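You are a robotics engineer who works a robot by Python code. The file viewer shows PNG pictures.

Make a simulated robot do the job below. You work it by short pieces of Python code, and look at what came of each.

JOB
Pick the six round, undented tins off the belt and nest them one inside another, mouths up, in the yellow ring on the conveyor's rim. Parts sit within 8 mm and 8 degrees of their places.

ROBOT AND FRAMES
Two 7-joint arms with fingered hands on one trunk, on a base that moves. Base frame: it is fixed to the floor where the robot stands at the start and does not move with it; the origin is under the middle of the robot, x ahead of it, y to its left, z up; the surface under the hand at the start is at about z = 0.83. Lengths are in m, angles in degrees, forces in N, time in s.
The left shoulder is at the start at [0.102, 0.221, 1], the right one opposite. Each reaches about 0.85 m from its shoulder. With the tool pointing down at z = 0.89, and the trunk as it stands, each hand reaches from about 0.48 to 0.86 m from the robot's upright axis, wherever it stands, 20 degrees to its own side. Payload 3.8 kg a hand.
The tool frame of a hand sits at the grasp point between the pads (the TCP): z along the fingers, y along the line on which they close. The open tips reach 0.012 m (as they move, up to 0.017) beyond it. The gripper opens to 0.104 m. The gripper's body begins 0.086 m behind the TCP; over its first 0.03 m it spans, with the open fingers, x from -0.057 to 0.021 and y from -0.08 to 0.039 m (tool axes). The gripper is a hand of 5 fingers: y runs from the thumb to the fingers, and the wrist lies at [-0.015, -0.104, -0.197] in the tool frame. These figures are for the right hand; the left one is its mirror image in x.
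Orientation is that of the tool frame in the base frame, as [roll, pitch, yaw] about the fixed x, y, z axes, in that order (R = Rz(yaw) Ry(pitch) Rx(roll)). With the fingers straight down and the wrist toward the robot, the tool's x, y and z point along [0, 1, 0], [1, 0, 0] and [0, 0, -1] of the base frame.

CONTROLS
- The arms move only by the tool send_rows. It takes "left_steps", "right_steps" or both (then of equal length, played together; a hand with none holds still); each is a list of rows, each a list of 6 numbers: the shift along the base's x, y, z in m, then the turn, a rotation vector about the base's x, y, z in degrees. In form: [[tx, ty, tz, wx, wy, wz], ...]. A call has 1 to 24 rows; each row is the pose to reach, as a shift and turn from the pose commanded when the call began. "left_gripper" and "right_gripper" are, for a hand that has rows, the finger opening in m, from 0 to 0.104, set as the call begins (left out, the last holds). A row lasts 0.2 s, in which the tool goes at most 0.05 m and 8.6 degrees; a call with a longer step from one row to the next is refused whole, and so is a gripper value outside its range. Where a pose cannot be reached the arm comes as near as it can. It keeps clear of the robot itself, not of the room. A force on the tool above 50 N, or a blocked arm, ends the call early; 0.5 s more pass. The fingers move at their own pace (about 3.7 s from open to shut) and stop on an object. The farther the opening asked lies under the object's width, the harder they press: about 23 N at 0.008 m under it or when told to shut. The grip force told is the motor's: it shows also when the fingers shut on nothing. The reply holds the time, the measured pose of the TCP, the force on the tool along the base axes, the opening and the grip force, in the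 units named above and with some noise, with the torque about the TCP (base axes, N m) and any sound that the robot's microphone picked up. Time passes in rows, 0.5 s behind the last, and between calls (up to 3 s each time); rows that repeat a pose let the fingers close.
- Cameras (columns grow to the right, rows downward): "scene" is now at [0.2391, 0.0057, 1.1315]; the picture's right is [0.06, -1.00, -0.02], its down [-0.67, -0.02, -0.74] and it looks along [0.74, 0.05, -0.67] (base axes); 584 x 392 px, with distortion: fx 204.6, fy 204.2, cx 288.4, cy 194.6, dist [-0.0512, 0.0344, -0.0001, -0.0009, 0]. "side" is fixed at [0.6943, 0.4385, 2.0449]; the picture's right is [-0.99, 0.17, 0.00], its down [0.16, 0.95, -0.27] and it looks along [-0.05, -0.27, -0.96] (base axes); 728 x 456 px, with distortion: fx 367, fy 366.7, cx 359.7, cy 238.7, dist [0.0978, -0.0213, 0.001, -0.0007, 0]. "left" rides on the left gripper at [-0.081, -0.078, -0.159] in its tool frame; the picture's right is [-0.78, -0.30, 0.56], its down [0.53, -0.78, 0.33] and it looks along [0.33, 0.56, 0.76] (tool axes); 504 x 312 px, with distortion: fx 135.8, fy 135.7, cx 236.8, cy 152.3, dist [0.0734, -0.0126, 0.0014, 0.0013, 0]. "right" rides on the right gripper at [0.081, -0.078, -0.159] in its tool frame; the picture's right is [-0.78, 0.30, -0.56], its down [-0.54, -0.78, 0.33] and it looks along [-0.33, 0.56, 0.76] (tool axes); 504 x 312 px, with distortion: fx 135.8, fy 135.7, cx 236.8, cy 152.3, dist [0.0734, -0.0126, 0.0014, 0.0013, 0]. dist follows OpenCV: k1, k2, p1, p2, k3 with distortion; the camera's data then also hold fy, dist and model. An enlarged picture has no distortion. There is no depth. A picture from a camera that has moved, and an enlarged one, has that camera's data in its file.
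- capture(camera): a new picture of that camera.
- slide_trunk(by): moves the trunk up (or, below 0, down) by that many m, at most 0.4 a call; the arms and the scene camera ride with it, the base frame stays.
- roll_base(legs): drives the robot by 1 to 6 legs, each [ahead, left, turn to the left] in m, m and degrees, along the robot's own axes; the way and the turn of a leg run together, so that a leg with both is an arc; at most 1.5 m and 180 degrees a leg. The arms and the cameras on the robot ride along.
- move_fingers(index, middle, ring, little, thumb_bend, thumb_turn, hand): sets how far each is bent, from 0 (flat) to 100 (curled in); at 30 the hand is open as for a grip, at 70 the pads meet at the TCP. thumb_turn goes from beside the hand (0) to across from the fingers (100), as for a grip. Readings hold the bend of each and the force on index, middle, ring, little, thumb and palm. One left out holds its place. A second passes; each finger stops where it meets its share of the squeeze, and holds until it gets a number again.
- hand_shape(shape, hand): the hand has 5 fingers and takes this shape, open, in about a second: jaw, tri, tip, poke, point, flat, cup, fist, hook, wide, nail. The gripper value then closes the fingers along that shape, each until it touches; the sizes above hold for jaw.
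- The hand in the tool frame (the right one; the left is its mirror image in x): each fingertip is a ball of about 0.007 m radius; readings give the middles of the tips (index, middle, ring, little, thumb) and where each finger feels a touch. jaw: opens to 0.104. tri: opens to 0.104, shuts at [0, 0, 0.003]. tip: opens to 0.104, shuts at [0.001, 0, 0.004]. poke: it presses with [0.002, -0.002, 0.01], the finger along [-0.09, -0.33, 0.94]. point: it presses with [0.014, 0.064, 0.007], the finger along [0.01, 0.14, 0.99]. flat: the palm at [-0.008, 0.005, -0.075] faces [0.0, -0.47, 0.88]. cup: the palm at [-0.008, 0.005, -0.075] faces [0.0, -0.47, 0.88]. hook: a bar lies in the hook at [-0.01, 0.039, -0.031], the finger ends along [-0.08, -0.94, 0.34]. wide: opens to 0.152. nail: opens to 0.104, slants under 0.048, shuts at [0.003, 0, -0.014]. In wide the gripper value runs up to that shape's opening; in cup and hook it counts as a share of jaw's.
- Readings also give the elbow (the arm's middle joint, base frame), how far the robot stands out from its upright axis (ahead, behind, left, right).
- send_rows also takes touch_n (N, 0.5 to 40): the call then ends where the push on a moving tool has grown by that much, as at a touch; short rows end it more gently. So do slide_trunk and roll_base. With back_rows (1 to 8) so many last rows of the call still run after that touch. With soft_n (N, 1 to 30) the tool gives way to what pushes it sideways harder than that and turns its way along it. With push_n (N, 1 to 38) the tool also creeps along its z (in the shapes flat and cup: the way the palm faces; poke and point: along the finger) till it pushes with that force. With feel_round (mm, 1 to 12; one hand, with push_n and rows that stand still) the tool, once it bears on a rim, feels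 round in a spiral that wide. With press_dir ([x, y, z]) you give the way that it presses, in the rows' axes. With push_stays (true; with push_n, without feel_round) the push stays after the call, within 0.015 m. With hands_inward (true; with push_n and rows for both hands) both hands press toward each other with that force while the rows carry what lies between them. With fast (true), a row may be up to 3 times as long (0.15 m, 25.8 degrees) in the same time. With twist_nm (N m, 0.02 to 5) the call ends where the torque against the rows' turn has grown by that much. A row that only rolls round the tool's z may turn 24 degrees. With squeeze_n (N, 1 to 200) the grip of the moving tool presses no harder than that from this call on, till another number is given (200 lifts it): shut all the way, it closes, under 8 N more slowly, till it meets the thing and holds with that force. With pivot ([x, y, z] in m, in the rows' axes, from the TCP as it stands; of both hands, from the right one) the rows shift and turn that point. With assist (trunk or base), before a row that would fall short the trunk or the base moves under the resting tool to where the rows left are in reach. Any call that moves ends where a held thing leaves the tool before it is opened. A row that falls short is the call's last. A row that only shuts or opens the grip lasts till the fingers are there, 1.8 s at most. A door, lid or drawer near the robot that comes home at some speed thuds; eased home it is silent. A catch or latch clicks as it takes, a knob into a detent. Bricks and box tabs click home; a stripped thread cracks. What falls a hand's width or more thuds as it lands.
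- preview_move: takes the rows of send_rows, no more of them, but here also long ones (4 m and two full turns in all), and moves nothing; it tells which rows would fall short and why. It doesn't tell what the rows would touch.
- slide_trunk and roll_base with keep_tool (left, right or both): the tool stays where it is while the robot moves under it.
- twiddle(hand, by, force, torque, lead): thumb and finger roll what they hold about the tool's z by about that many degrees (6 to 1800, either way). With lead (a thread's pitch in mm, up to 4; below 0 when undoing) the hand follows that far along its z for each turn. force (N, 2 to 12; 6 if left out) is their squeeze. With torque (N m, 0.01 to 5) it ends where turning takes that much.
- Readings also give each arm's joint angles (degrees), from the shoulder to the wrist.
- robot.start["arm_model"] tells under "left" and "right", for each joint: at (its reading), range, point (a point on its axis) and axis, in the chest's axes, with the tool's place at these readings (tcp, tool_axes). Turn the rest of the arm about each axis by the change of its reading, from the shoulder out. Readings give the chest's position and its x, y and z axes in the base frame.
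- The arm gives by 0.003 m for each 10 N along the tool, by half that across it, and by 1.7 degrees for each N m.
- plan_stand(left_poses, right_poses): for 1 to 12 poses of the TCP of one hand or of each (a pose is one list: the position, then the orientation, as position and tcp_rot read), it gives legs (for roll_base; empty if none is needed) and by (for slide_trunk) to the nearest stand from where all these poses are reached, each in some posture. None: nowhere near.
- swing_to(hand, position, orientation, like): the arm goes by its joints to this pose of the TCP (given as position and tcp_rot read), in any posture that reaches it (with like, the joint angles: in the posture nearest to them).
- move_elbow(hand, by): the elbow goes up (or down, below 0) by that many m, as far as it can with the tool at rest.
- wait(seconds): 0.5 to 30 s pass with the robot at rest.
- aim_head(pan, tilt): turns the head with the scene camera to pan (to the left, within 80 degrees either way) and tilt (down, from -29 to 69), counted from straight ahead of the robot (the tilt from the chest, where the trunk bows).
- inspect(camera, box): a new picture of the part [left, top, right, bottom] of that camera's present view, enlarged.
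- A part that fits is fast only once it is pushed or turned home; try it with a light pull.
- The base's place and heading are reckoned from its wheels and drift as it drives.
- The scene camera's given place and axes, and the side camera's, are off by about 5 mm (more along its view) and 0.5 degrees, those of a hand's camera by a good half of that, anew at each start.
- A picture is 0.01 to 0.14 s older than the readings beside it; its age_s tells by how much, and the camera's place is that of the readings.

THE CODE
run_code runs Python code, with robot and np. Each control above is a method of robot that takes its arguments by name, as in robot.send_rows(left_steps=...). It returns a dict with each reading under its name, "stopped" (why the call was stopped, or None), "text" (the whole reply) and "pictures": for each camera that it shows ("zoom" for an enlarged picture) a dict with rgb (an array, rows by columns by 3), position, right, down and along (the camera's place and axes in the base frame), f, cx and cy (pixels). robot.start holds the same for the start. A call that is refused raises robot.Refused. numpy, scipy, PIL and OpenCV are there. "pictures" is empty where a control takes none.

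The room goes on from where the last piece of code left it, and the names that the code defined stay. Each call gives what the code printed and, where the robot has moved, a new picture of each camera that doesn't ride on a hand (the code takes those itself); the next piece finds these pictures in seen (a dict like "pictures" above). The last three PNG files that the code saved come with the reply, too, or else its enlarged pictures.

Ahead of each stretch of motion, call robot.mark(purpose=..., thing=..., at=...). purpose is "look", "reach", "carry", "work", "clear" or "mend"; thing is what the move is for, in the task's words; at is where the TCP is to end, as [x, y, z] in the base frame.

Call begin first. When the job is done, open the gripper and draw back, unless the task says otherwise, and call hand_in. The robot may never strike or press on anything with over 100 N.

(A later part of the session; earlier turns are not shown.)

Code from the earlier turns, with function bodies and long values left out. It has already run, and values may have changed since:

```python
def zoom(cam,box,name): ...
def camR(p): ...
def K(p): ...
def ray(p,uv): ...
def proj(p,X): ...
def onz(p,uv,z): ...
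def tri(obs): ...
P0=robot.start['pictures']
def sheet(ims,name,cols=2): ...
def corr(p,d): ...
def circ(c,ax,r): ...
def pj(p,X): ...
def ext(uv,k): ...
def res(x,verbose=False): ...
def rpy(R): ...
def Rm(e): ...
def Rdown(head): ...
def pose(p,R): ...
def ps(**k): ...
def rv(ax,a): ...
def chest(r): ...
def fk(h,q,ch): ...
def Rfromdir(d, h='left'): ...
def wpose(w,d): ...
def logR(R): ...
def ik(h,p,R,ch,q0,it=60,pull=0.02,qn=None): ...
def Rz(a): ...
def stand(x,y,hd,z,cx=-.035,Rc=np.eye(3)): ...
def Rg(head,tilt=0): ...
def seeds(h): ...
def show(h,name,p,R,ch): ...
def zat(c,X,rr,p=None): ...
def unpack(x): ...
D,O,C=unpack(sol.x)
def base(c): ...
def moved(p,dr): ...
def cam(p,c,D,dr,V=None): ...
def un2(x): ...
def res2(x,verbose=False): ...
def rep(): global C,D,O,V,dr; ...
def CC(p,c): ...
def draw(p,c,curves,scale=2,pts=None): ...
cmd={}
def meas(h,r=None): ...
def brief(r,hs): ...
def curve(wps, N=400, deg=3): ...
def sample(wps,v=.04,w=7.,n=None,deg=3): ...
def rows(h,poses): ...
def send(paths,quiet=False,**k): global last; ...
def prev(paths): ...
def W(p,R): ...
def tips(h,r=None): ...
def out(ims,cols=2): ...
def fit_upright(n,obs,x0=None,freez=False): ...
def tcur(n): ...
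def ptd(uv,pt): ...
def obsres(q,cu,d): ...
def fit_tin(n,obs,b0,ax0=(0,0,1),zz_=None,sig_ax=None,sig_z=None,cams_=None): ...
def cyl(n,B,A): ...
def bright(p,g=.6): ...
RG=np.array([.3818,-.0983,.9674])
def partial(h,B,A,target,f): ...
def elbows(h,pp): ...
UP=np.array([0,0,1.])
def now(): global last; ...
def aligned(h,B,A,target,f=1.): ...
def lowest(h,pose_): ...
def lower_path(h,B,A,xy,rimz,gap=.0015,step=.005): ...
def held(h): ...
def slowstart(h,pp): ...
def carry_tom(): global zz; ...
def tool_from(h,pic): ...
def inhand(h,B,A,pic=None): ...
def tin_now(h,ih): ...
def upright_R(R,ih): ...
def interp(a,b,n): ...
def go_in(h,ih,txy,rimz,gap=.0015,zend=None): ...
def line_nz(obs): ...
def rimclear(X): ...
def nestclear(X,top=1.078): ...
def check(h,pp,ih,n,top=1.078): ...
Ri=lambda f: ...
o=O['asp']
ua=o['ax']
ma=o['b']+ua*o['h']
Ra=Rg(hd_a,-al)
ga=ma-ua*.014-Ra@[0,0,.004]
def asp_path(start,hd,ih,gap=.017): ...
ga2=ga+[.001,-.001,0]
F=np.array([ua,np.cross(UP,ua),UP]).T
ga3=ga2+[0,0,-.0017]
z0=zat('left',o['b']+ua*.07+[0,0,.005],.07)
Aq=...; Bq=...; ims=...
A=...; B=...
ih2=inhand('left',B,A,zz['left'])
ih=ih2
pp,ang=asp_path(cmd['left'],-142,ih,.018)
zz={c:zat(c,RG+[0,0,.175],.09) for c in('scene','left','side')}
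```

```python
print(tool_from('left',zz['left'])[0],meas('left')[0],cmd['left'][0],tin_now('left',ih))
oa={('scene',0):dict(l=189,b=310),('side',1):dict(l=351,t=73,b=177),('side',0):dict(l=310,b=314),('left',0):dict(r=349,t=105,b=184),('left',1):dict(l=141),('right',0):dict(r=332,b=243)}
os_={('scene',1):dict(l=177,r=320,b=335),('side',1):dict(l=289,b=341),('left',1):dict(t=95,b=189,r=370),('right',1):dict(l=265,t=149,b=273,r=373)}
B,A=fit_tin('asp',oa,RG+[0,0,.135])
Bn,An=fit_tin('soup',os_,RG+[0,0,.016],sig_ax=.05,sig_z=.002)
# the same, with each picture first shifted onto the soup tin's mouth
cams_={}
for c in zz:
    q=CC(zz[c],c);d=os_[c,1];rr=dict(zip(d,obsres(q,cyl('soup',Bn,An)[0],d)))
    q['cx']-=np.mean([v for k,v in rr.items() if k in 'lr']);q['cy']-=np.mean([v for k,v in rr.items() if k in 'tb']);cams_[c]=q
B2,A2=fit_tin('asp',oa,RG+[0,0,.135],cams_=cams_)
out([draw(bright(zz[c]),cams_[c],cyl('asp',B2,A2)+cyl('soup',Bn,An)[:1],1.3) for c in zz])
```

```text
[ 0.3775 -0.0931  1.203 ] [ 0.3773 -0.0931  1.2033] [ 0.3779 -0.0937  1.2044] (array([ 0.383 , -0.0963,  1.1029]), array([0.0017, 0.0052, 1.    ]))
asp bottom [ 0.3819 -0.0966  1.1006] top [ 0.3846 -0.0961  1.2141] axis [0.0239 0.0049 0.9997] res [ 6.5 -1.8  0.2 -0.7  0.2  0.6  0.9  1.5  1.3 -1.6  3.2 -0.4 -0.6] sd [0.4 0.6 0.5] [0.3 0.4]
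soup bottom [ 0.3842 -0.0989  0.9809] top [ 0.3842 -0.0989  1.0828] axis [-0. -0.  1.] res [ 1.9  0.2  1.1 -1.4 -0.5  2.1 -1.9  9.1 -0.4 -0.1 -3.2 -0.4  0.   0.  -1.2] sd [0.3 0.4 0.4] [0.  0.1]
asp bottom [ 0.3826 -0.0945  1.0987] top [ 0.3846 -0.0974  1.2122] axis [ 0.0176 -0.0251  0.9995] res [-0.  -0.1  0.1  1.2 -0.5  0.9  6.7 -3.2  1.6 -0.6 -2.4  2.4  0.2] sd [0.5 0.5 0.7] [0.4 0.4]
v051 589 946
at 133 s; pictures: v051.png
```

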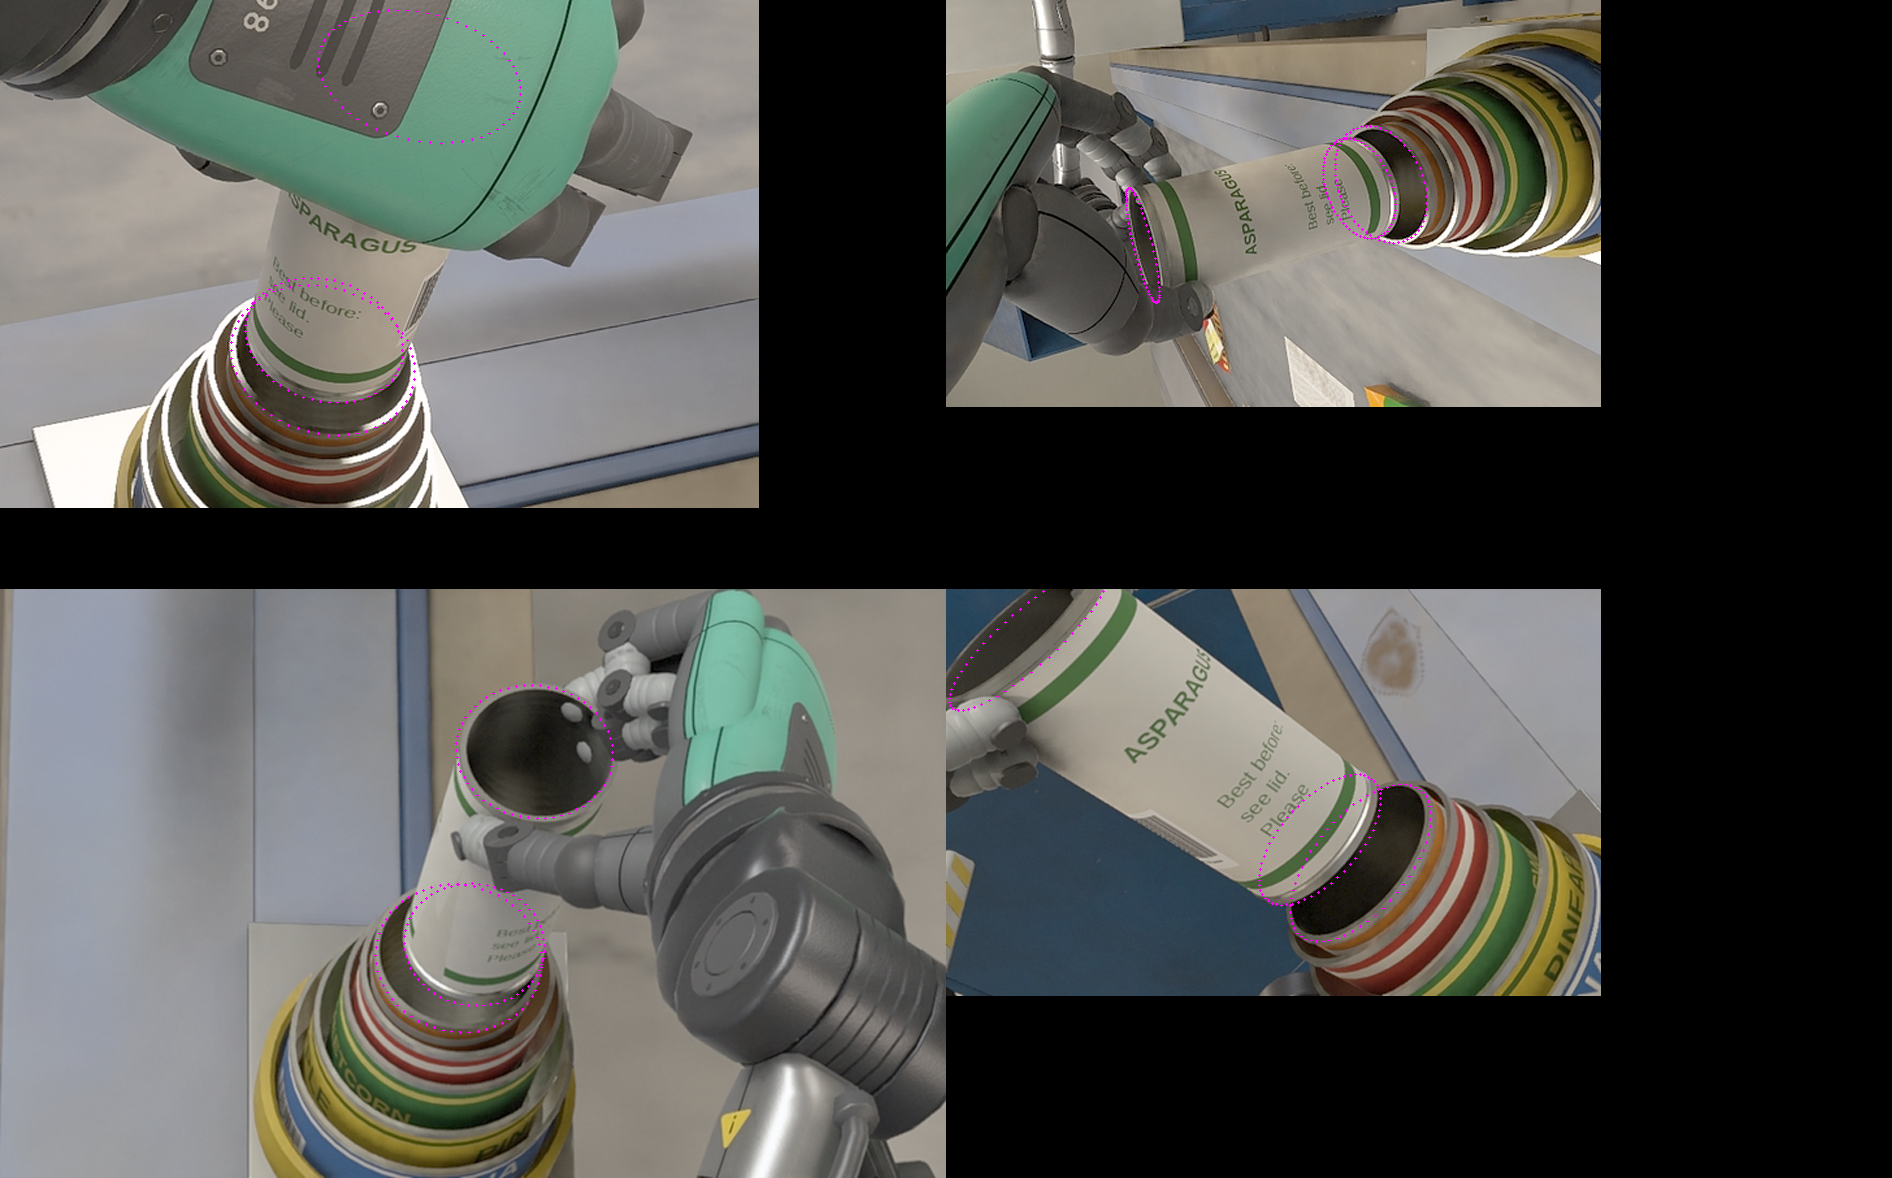

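```python
Bm=.65*B+.35*B2;Am=.65*A+.35*A2;Am/=np.linalg.norm(Am)
ih=inhand('left',Bm,Am,zz['left']);print(ih)
txy=np.array([.384,-.0987]);rimz=1.084
Rum=upright_R(meas('left')[1],ih);Ru=Rum@meas('left')[1].T@cmd['left'][1]
st1=W(np.r_[txy,rimz+.003]-Rum@ih[0]-[-.0005,.0006,-.001],Ru)
r=send({'left':interp(cmd['left'],st1,3)},touch_n=4,quiet=True)
Bq,Aq=tin_now('left',ih);print(Bq,Aq)
zq={c:zat(c,[.384,-.098,1.09],.042) for c in('scene','left','side','right')}
out([draw(bright(zq[c]),c,[],1.2) for c in zq])
```

```text
(array([-0.0741, -0.0018,  0.0721]), array([ 0.7616, -0.016 , -0.6478]))
left off target mm [-1.5  2.2 -0.1] deg [-0.14  0.07 -0.19]
[ 0.383  -0.0969  1.0879] [-0.0005 -0.0027  1.    ]
v052 544 874
at 134 s; pictures: scene, side, v052.png
```

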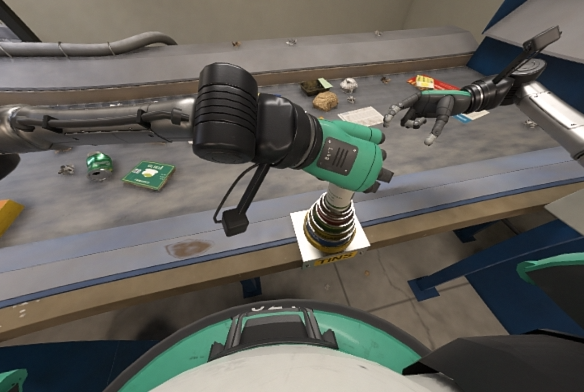

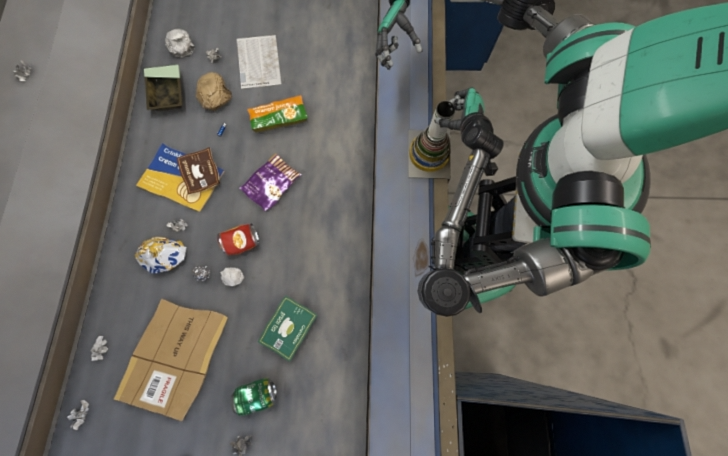

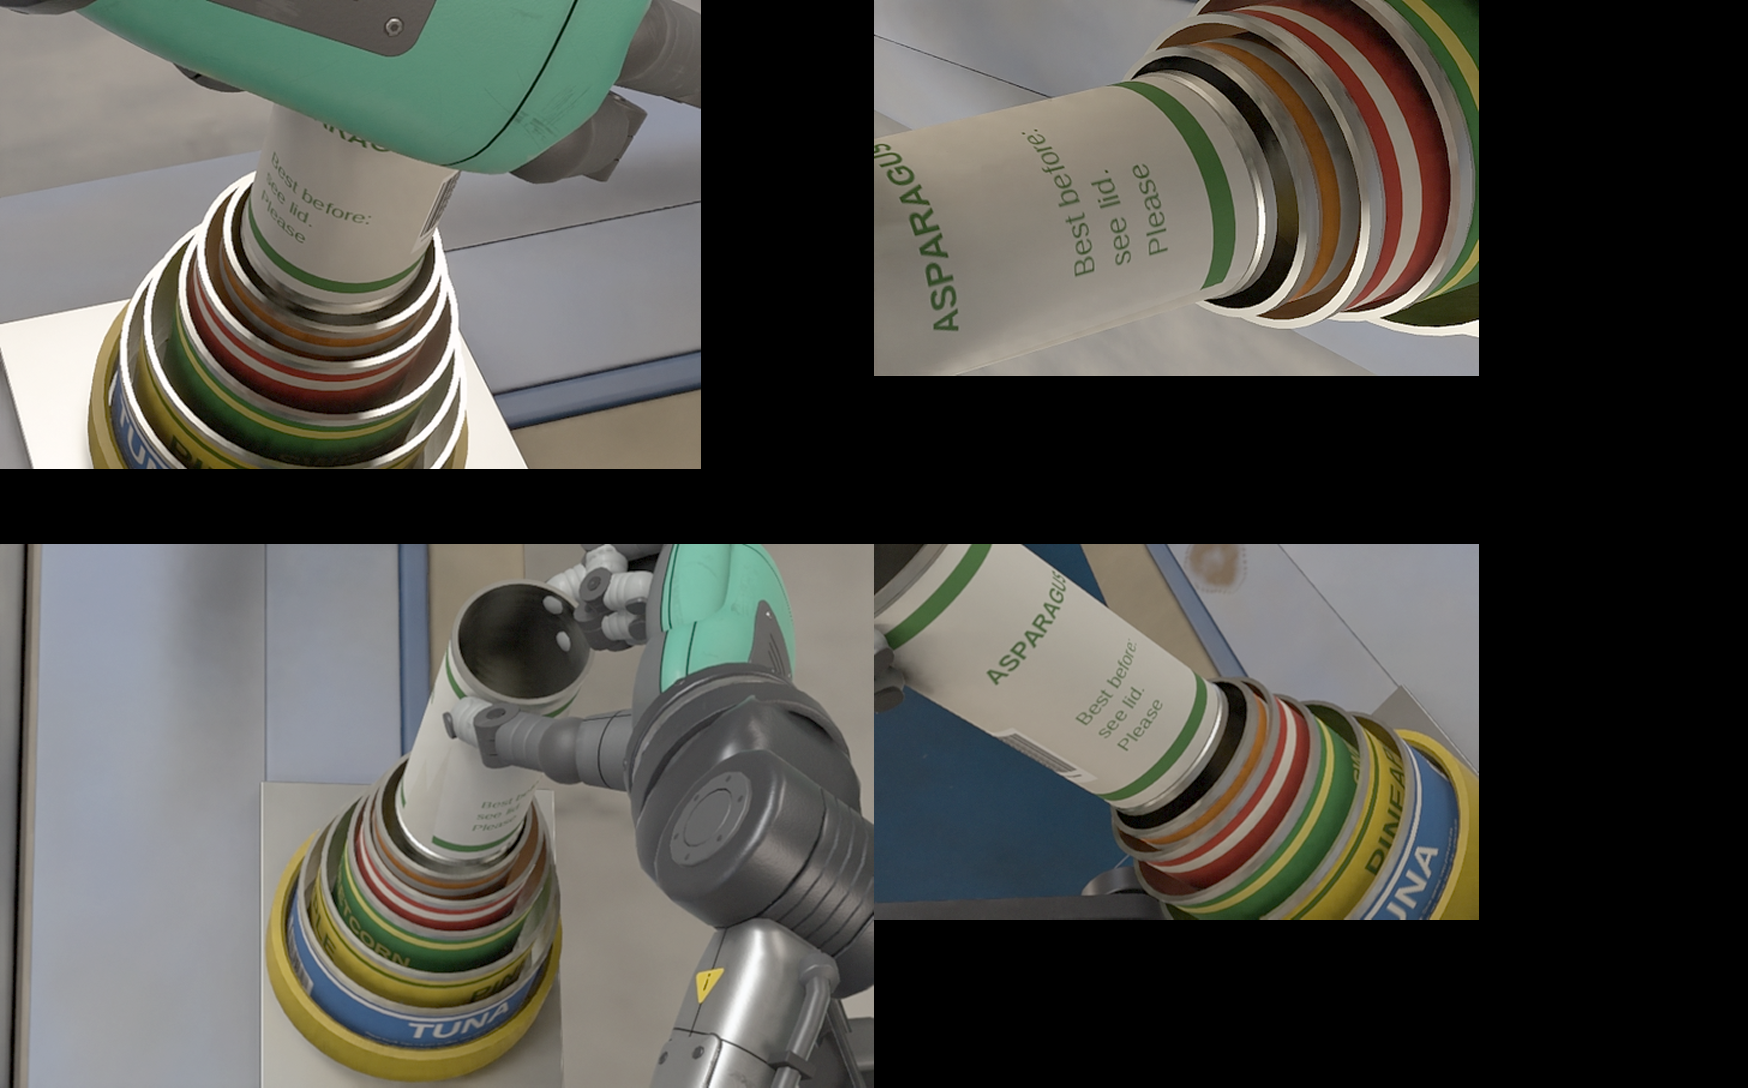

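```python
r=send({'left':go_in('left',ih,txy+[-.0002,.0003],rimz,gap=.002)},touch_n=4);print(tin_now('left',ih))
zi={c:zat(c,RG+[0,0,.10],.075) for c in('scene','left','side','right')}
out([draw(bright(zi[c]),c,[],1) for c in zi])
```

```text
shift [ 0.0008 -0.0015  0.    ] down 0.08773992605805336 bottom ends 1.000182966172088
left off target mm [-2.   1.3 -0.1] deg [-0.14  0.07 -0.19]
t 138.7 stopped None
  left_position [0.3762, -0.0959, 1.1032]
  left_tcp_rot [-178.4, -49.5, -53.4]
  left_wrist_force [0.2, 0.5, -0.1]
  left_torque [-0.01, 0.0, 0.0]
  left_grip_width 0.0414
  left_gripper_force 18.4
  left_shape tri
  left_bend [55.0, 55.0, 100.0, 100.0, 55.0, 100.0]
  left_finger forces [8.9, 9.3, 0.0, 0.0, 18.2, 0.1]
  left_fingertips [[-0.0083, 0.0255, 0.0046], [0.009, 0.0264, 0.0036], [0.0253, -0.0043, -0.0667], [0.0372, -0.0063, -0.0697], [0.0, -0.034, 0.0035]]
  left_touch [[-0.0077, 0.0227, 0.0045], [0.0082, 0.0213, 0.003], None, None, [-0.0006, -0.0295, 0.0037]]
  left_joint angles [74.4, 33.0, -88.9, 133.0, 44.2, -41.9, -27.5]
  left_elbow [0.5087, 0.3765, 1.2301]
  left joints allow a turn about the tool's z of [150.0, -80.0]
(array([ 0.3832, -0.099 ,  1.0001]), array([-0.0005, -0.0027,  1.    ]))
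v053 453 728
at 139 s; pictures: scene, side, v053.png
```

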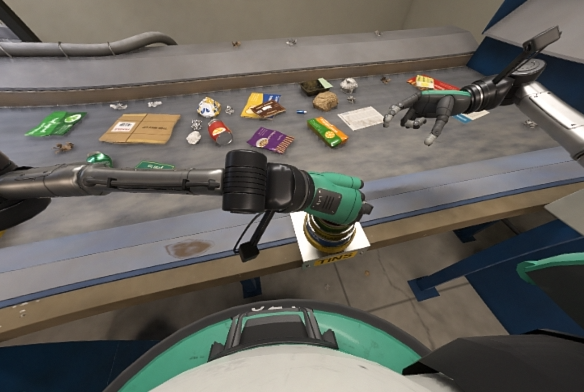

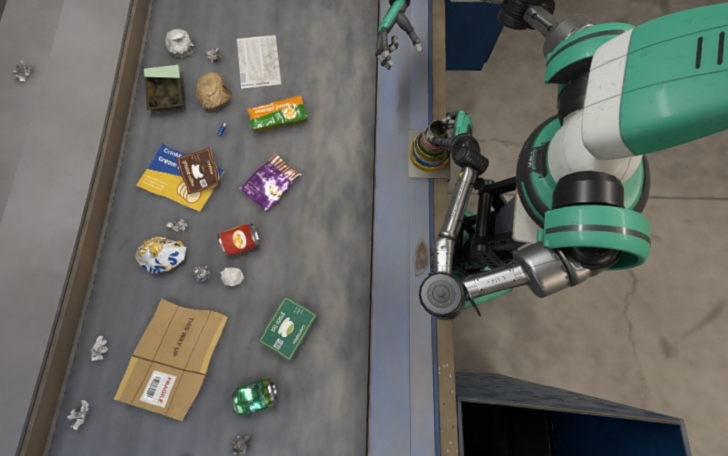

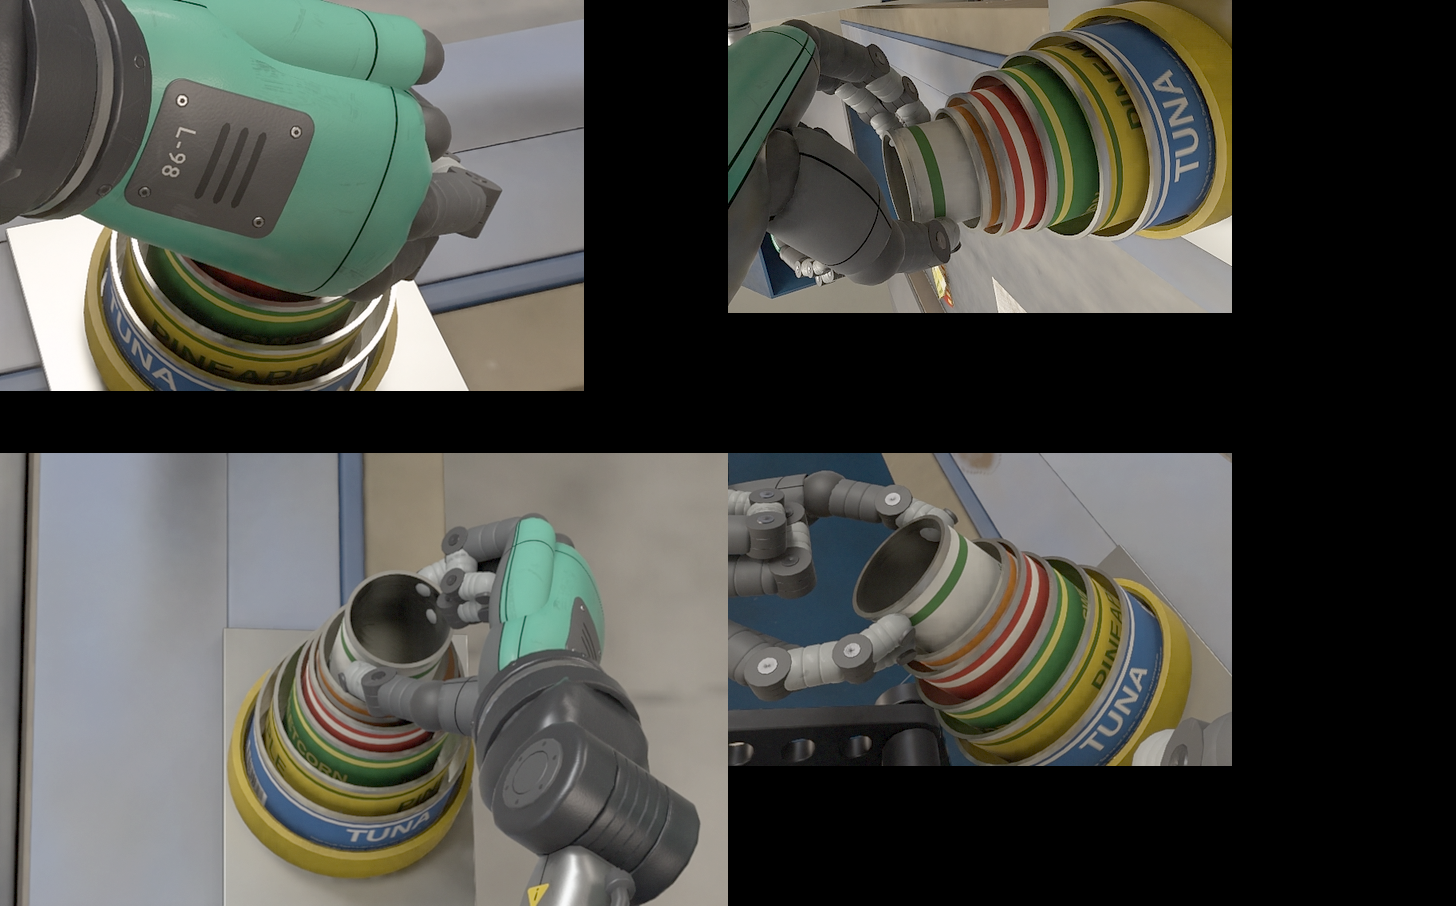

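```python
p,R=cmd['left'];Re=Rz(25)@R;lp=W([.50,.04,1.19],Re)
robot.mark(purpose='clear',thing='smallest tin (asparagus)',at=lp[0].tolist())
r=send({'left':[cmd['left']]},left_gripper=.075,quiet=True);print(r['left_finger forces'],r['left_fingertips'],r['left_wrist_force'])
if max(r['left_finger forces'])<.6:
    pp=sample([cmd['left'],W(p+[0,0,.055],R),W([.43,-.04,1.19],Rz(10)@R),lp],v=.035);prev({'left':pp})
    r=send({'left':pp},left_gripper=.104)
zr={c:zat(c,RG+[0,0,.075],.085) for c in('scene','side','left','right')}
out([draw(bright(zr[c]),c,[],1.3) for c in zr])
```

```text
left off target mm [-1.9  1.3  0.1] deg [-0.14  0.07 -0.19]
[0.0, 0.0, 0.0, 0.0, 0.0, 0.0] [[-0.0088, 0.0451, 0.0043], [0.0081, 0.0439, 0.0041], [0.0258, -0.0067, -0.0561], [0.0358, -0.0083, -0.0628], [0.0, -0.0458, 0.0034]] [-0.1, -0.9, 0.7]
left hand would fall short: row 6, 7, 8 (row 6: joint 4 at its end (1 is at the shoulder); short by 0.024 m and 3.0 degrees; the last pose is in reach with the trunk moved by -0.1 m; with assist the robot looks for a place from which the rows are in reach)
left fingertips at the last pose, as now bent (base frame): [[0.476, 0.003, 1.181], [0.486, -0.001, 1.194], [0.478, 0.058, 1.246], [0.481, 0.058, 1.259], [0.522, 0.082, 1.19]]
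left off target mm [-32.8 -36.4  -1.1] deg [ 0.    0.51 -7.14]
t 142.2 stopped None
  left_position [0.4672, 0.0036, 1.1889]
  left_tcp_rot [-178.6, -49.0, -35.2]
  left_wrist_force [-0.1, -0.7, -0.5]
  left_torque [0.0, 0.0, -0.05]
  left_grip_width 0.0966
  left_gripper_force 0.1
  left_shape tri
  left_bend [31.0, 30.0, 95.0, 96.0, 35.0, 97.0]
  left_finger forces [0.0, 0.0, 0.0, 0.1, 0.0, 0.0]
  left_fingertips [[-0.0084, 0.0561, 0.0027], [0.0078, 0.0591, 0.0039], [0.0246, -0.0069, -0.0552], [0.0358, -0.0083, -0.0628], [0.0, -0.0581, 0.0018]]
  left_joint angles [82.3, 55.9, -76.2, 143.8, 59.1, -48.7, -23.1]
  left_elbow [0.4803, 0.4856, 1.2884]
  left hand out of reach, approached as far as the arm can row 6 (row 6: joint 4 at its end (1 is at the shoulder); short by 0.012 m and 2.0 degrees)
  left joints allow a turn about the tool's z of [210.0, 0.0]
v054 589 946
at 146 s; pictures: scene, side, v054.png
```

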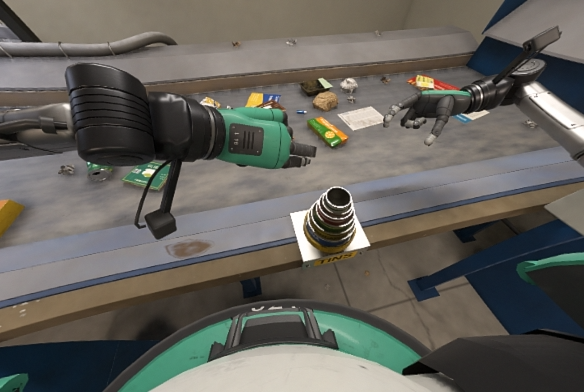

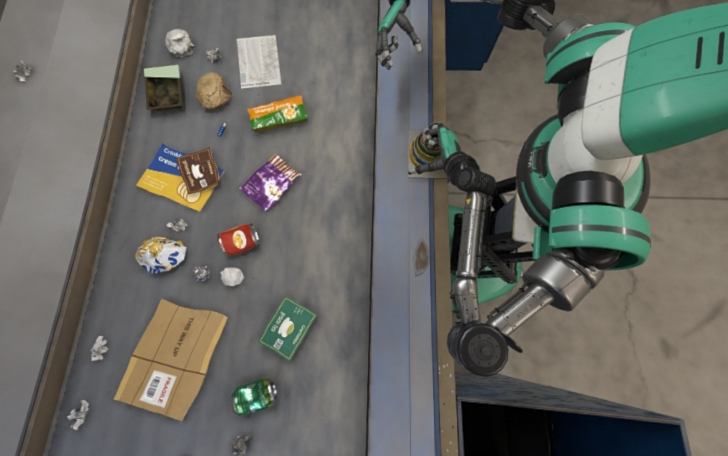

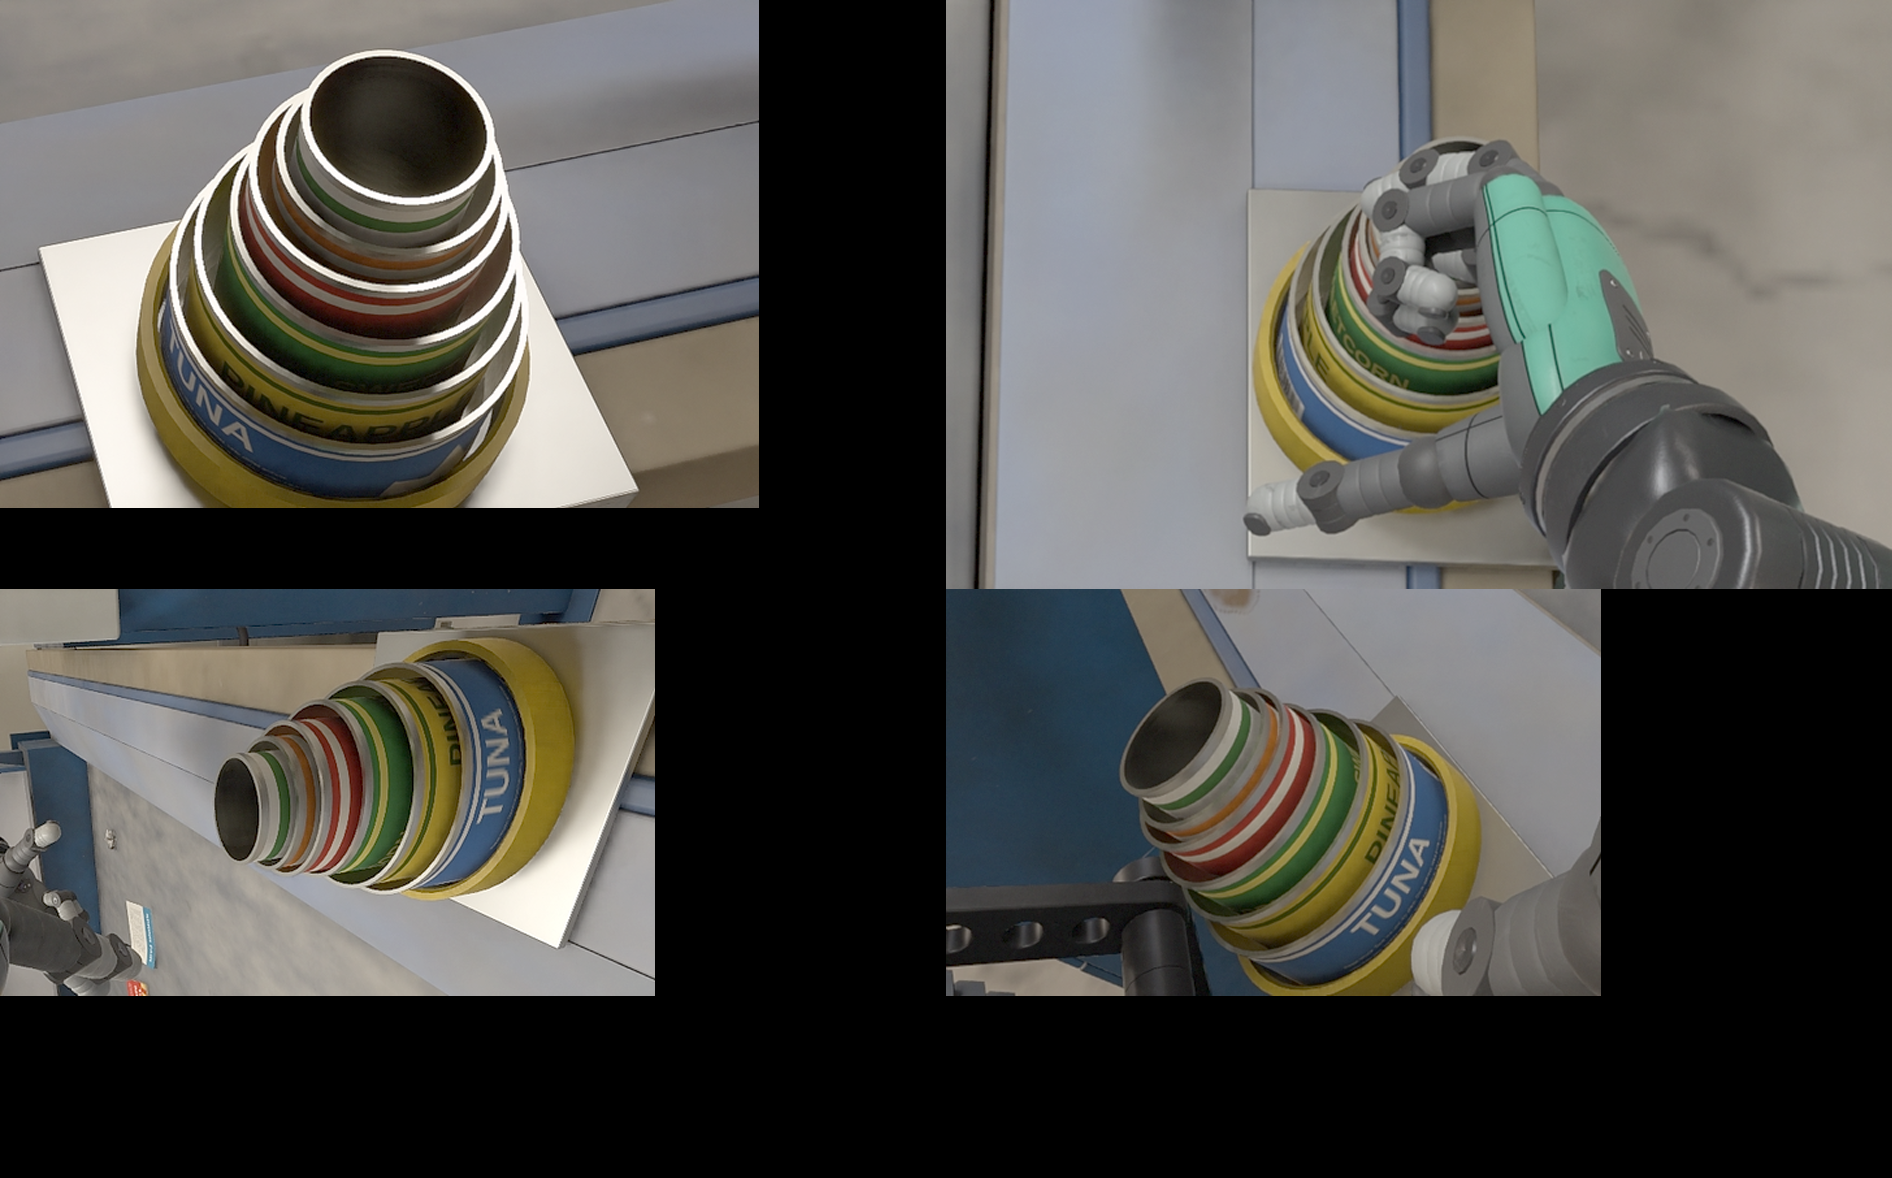

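```python
p,R=cmd['left'];lp=W([.59,.04,1.19],Rz(12)@R)
pp=sample([cmd['left'],lp],v=.04)
t_=robot.preview_move(left_steps=rows('left',pp))['text'];print(t_)
if t_.startswith('every row'):
    robot.mark(purpose='clear',thing='the nested tins',at=lp[0].tolist())
    r=send({'left':pp},quiet=True);print(r['stopped'])
zr={c:zat(c,RG+[0,0,.07],.09) for c in('scene','side')}
tops=dict(tuna=1.0186,pine=1.0374,corn=1.0565,tom=1.0757,soup=1.0845,asp=1.0995)
cur_=[circ(np.r_[RG[:2],z],UP,O[n]['r']) for n,z in tops.items()]
out([draw(bright(zr[c]),c,cur_,1.3) for c in zr])
pn=robot.capture(camera='side')['pictures']['side']
out([P0['side']['rgb'],pn['rgb']])
```

```text
every row is in reach
left fingertips at the last pose, as now bent (base frame): [[0.567, -0.011, 1.18], [0.577, -0.018, 1.192], [0.57, 0.055, 1.245], [0.572, 0.055, 1.258], [0.614, 0.094, 1.19]]
left off target mm [ 2.   0.  -0.1] deg [ 0.06 -0.03 -0.12]
None
v055 589 946
v056 456 728
at 152 s; pictures: scene, side, v055.png, v056.png
```

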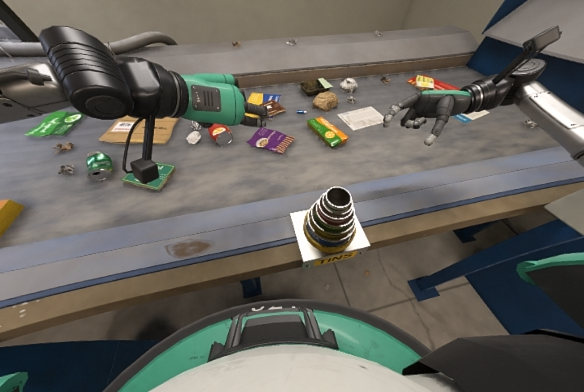

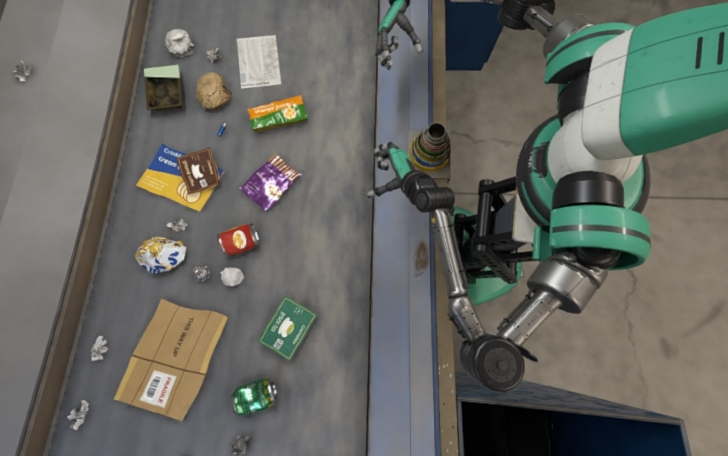

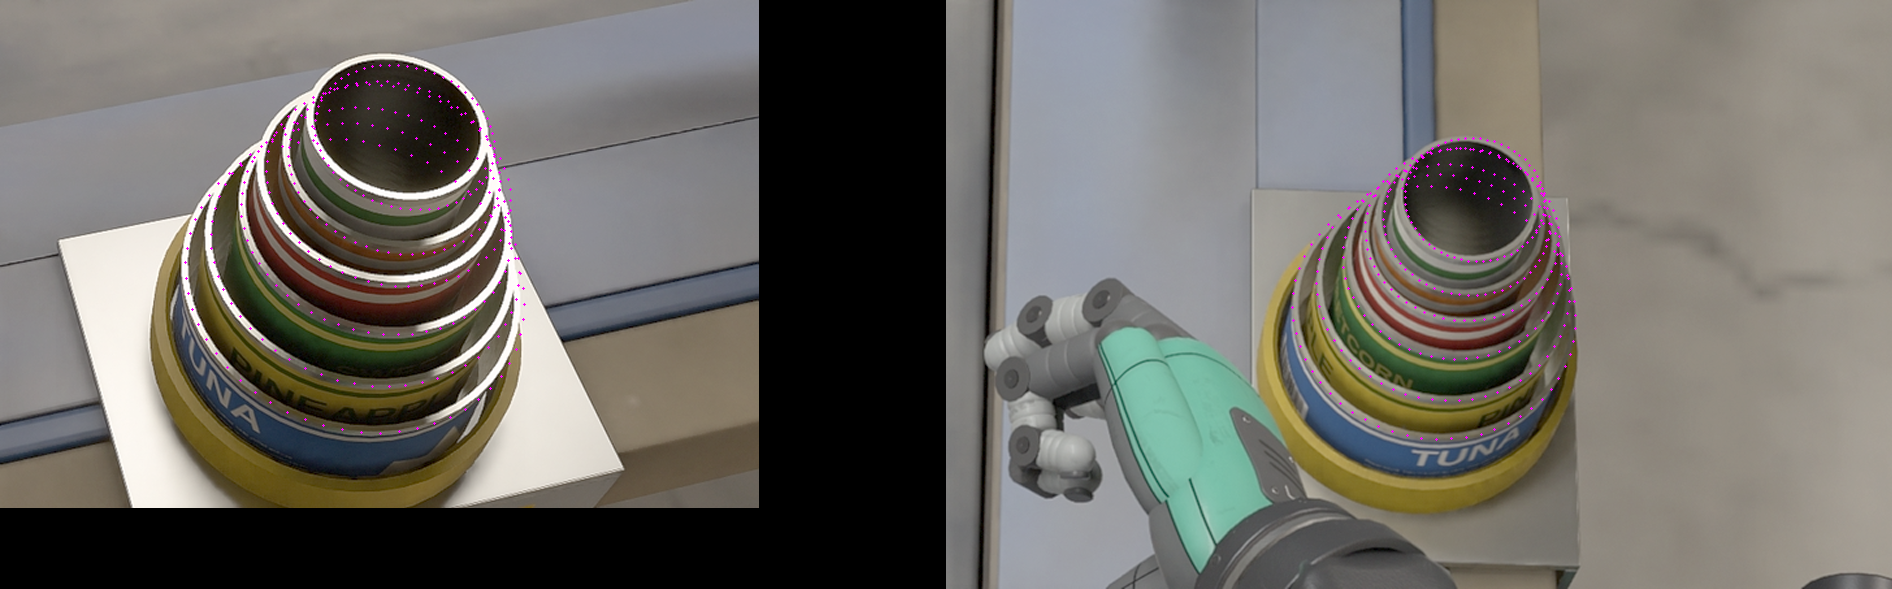

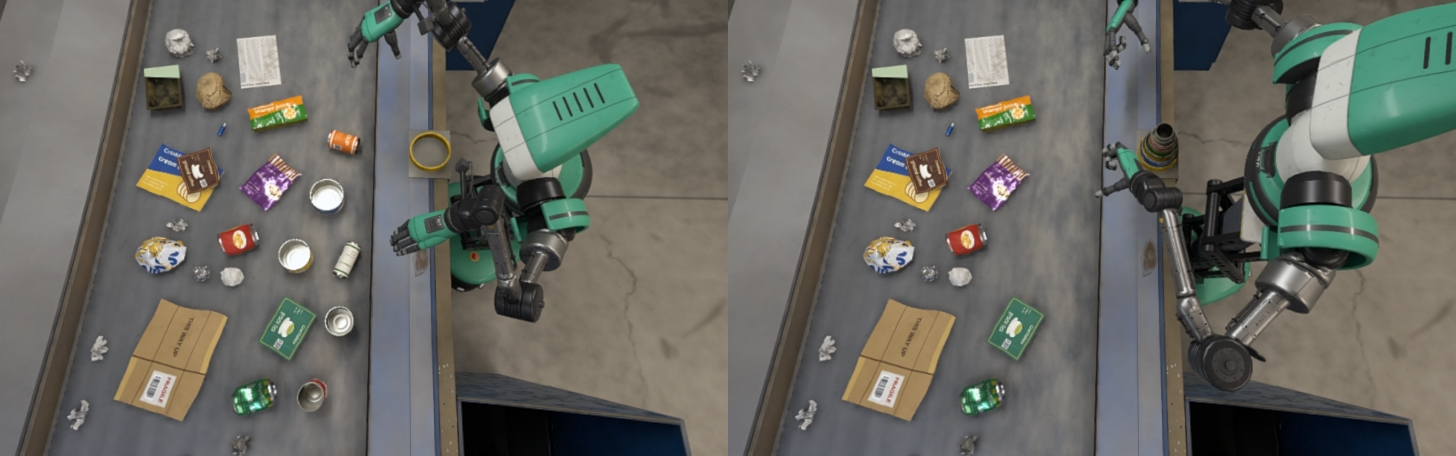

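```python
Bf,Af=fit_tin('asp',{('scene',1):dict(l=237,r=376,t=41,b=153),('side',1):dict(l=348,r=455,t=105,b=201)},RG+[0,0,.019],zz_=zr,sig_ax=.05,sig_z=.004)
print('off the ring axis mm',((Bf-RG)*1000).round(1))
```

```text
asp bottom [ 0.3849 -0.0977  0.9882] top [ 0.3849 -0.0977  1.1017] axis [-0.  0.  1.] res [ 0.5 -0.1  0.4 -0.8 -0.1  0.3  0.9 -0.1  0.  -0.   0.4] sd [0.3 0.4 0.6] [0.1 0. ]
off the ring axis mm [ 3.1  0.6 20.8]
at 152 s; pictures: none, as the robot has not moved
```

Request:
hand_in()

```text
Handed in.
```

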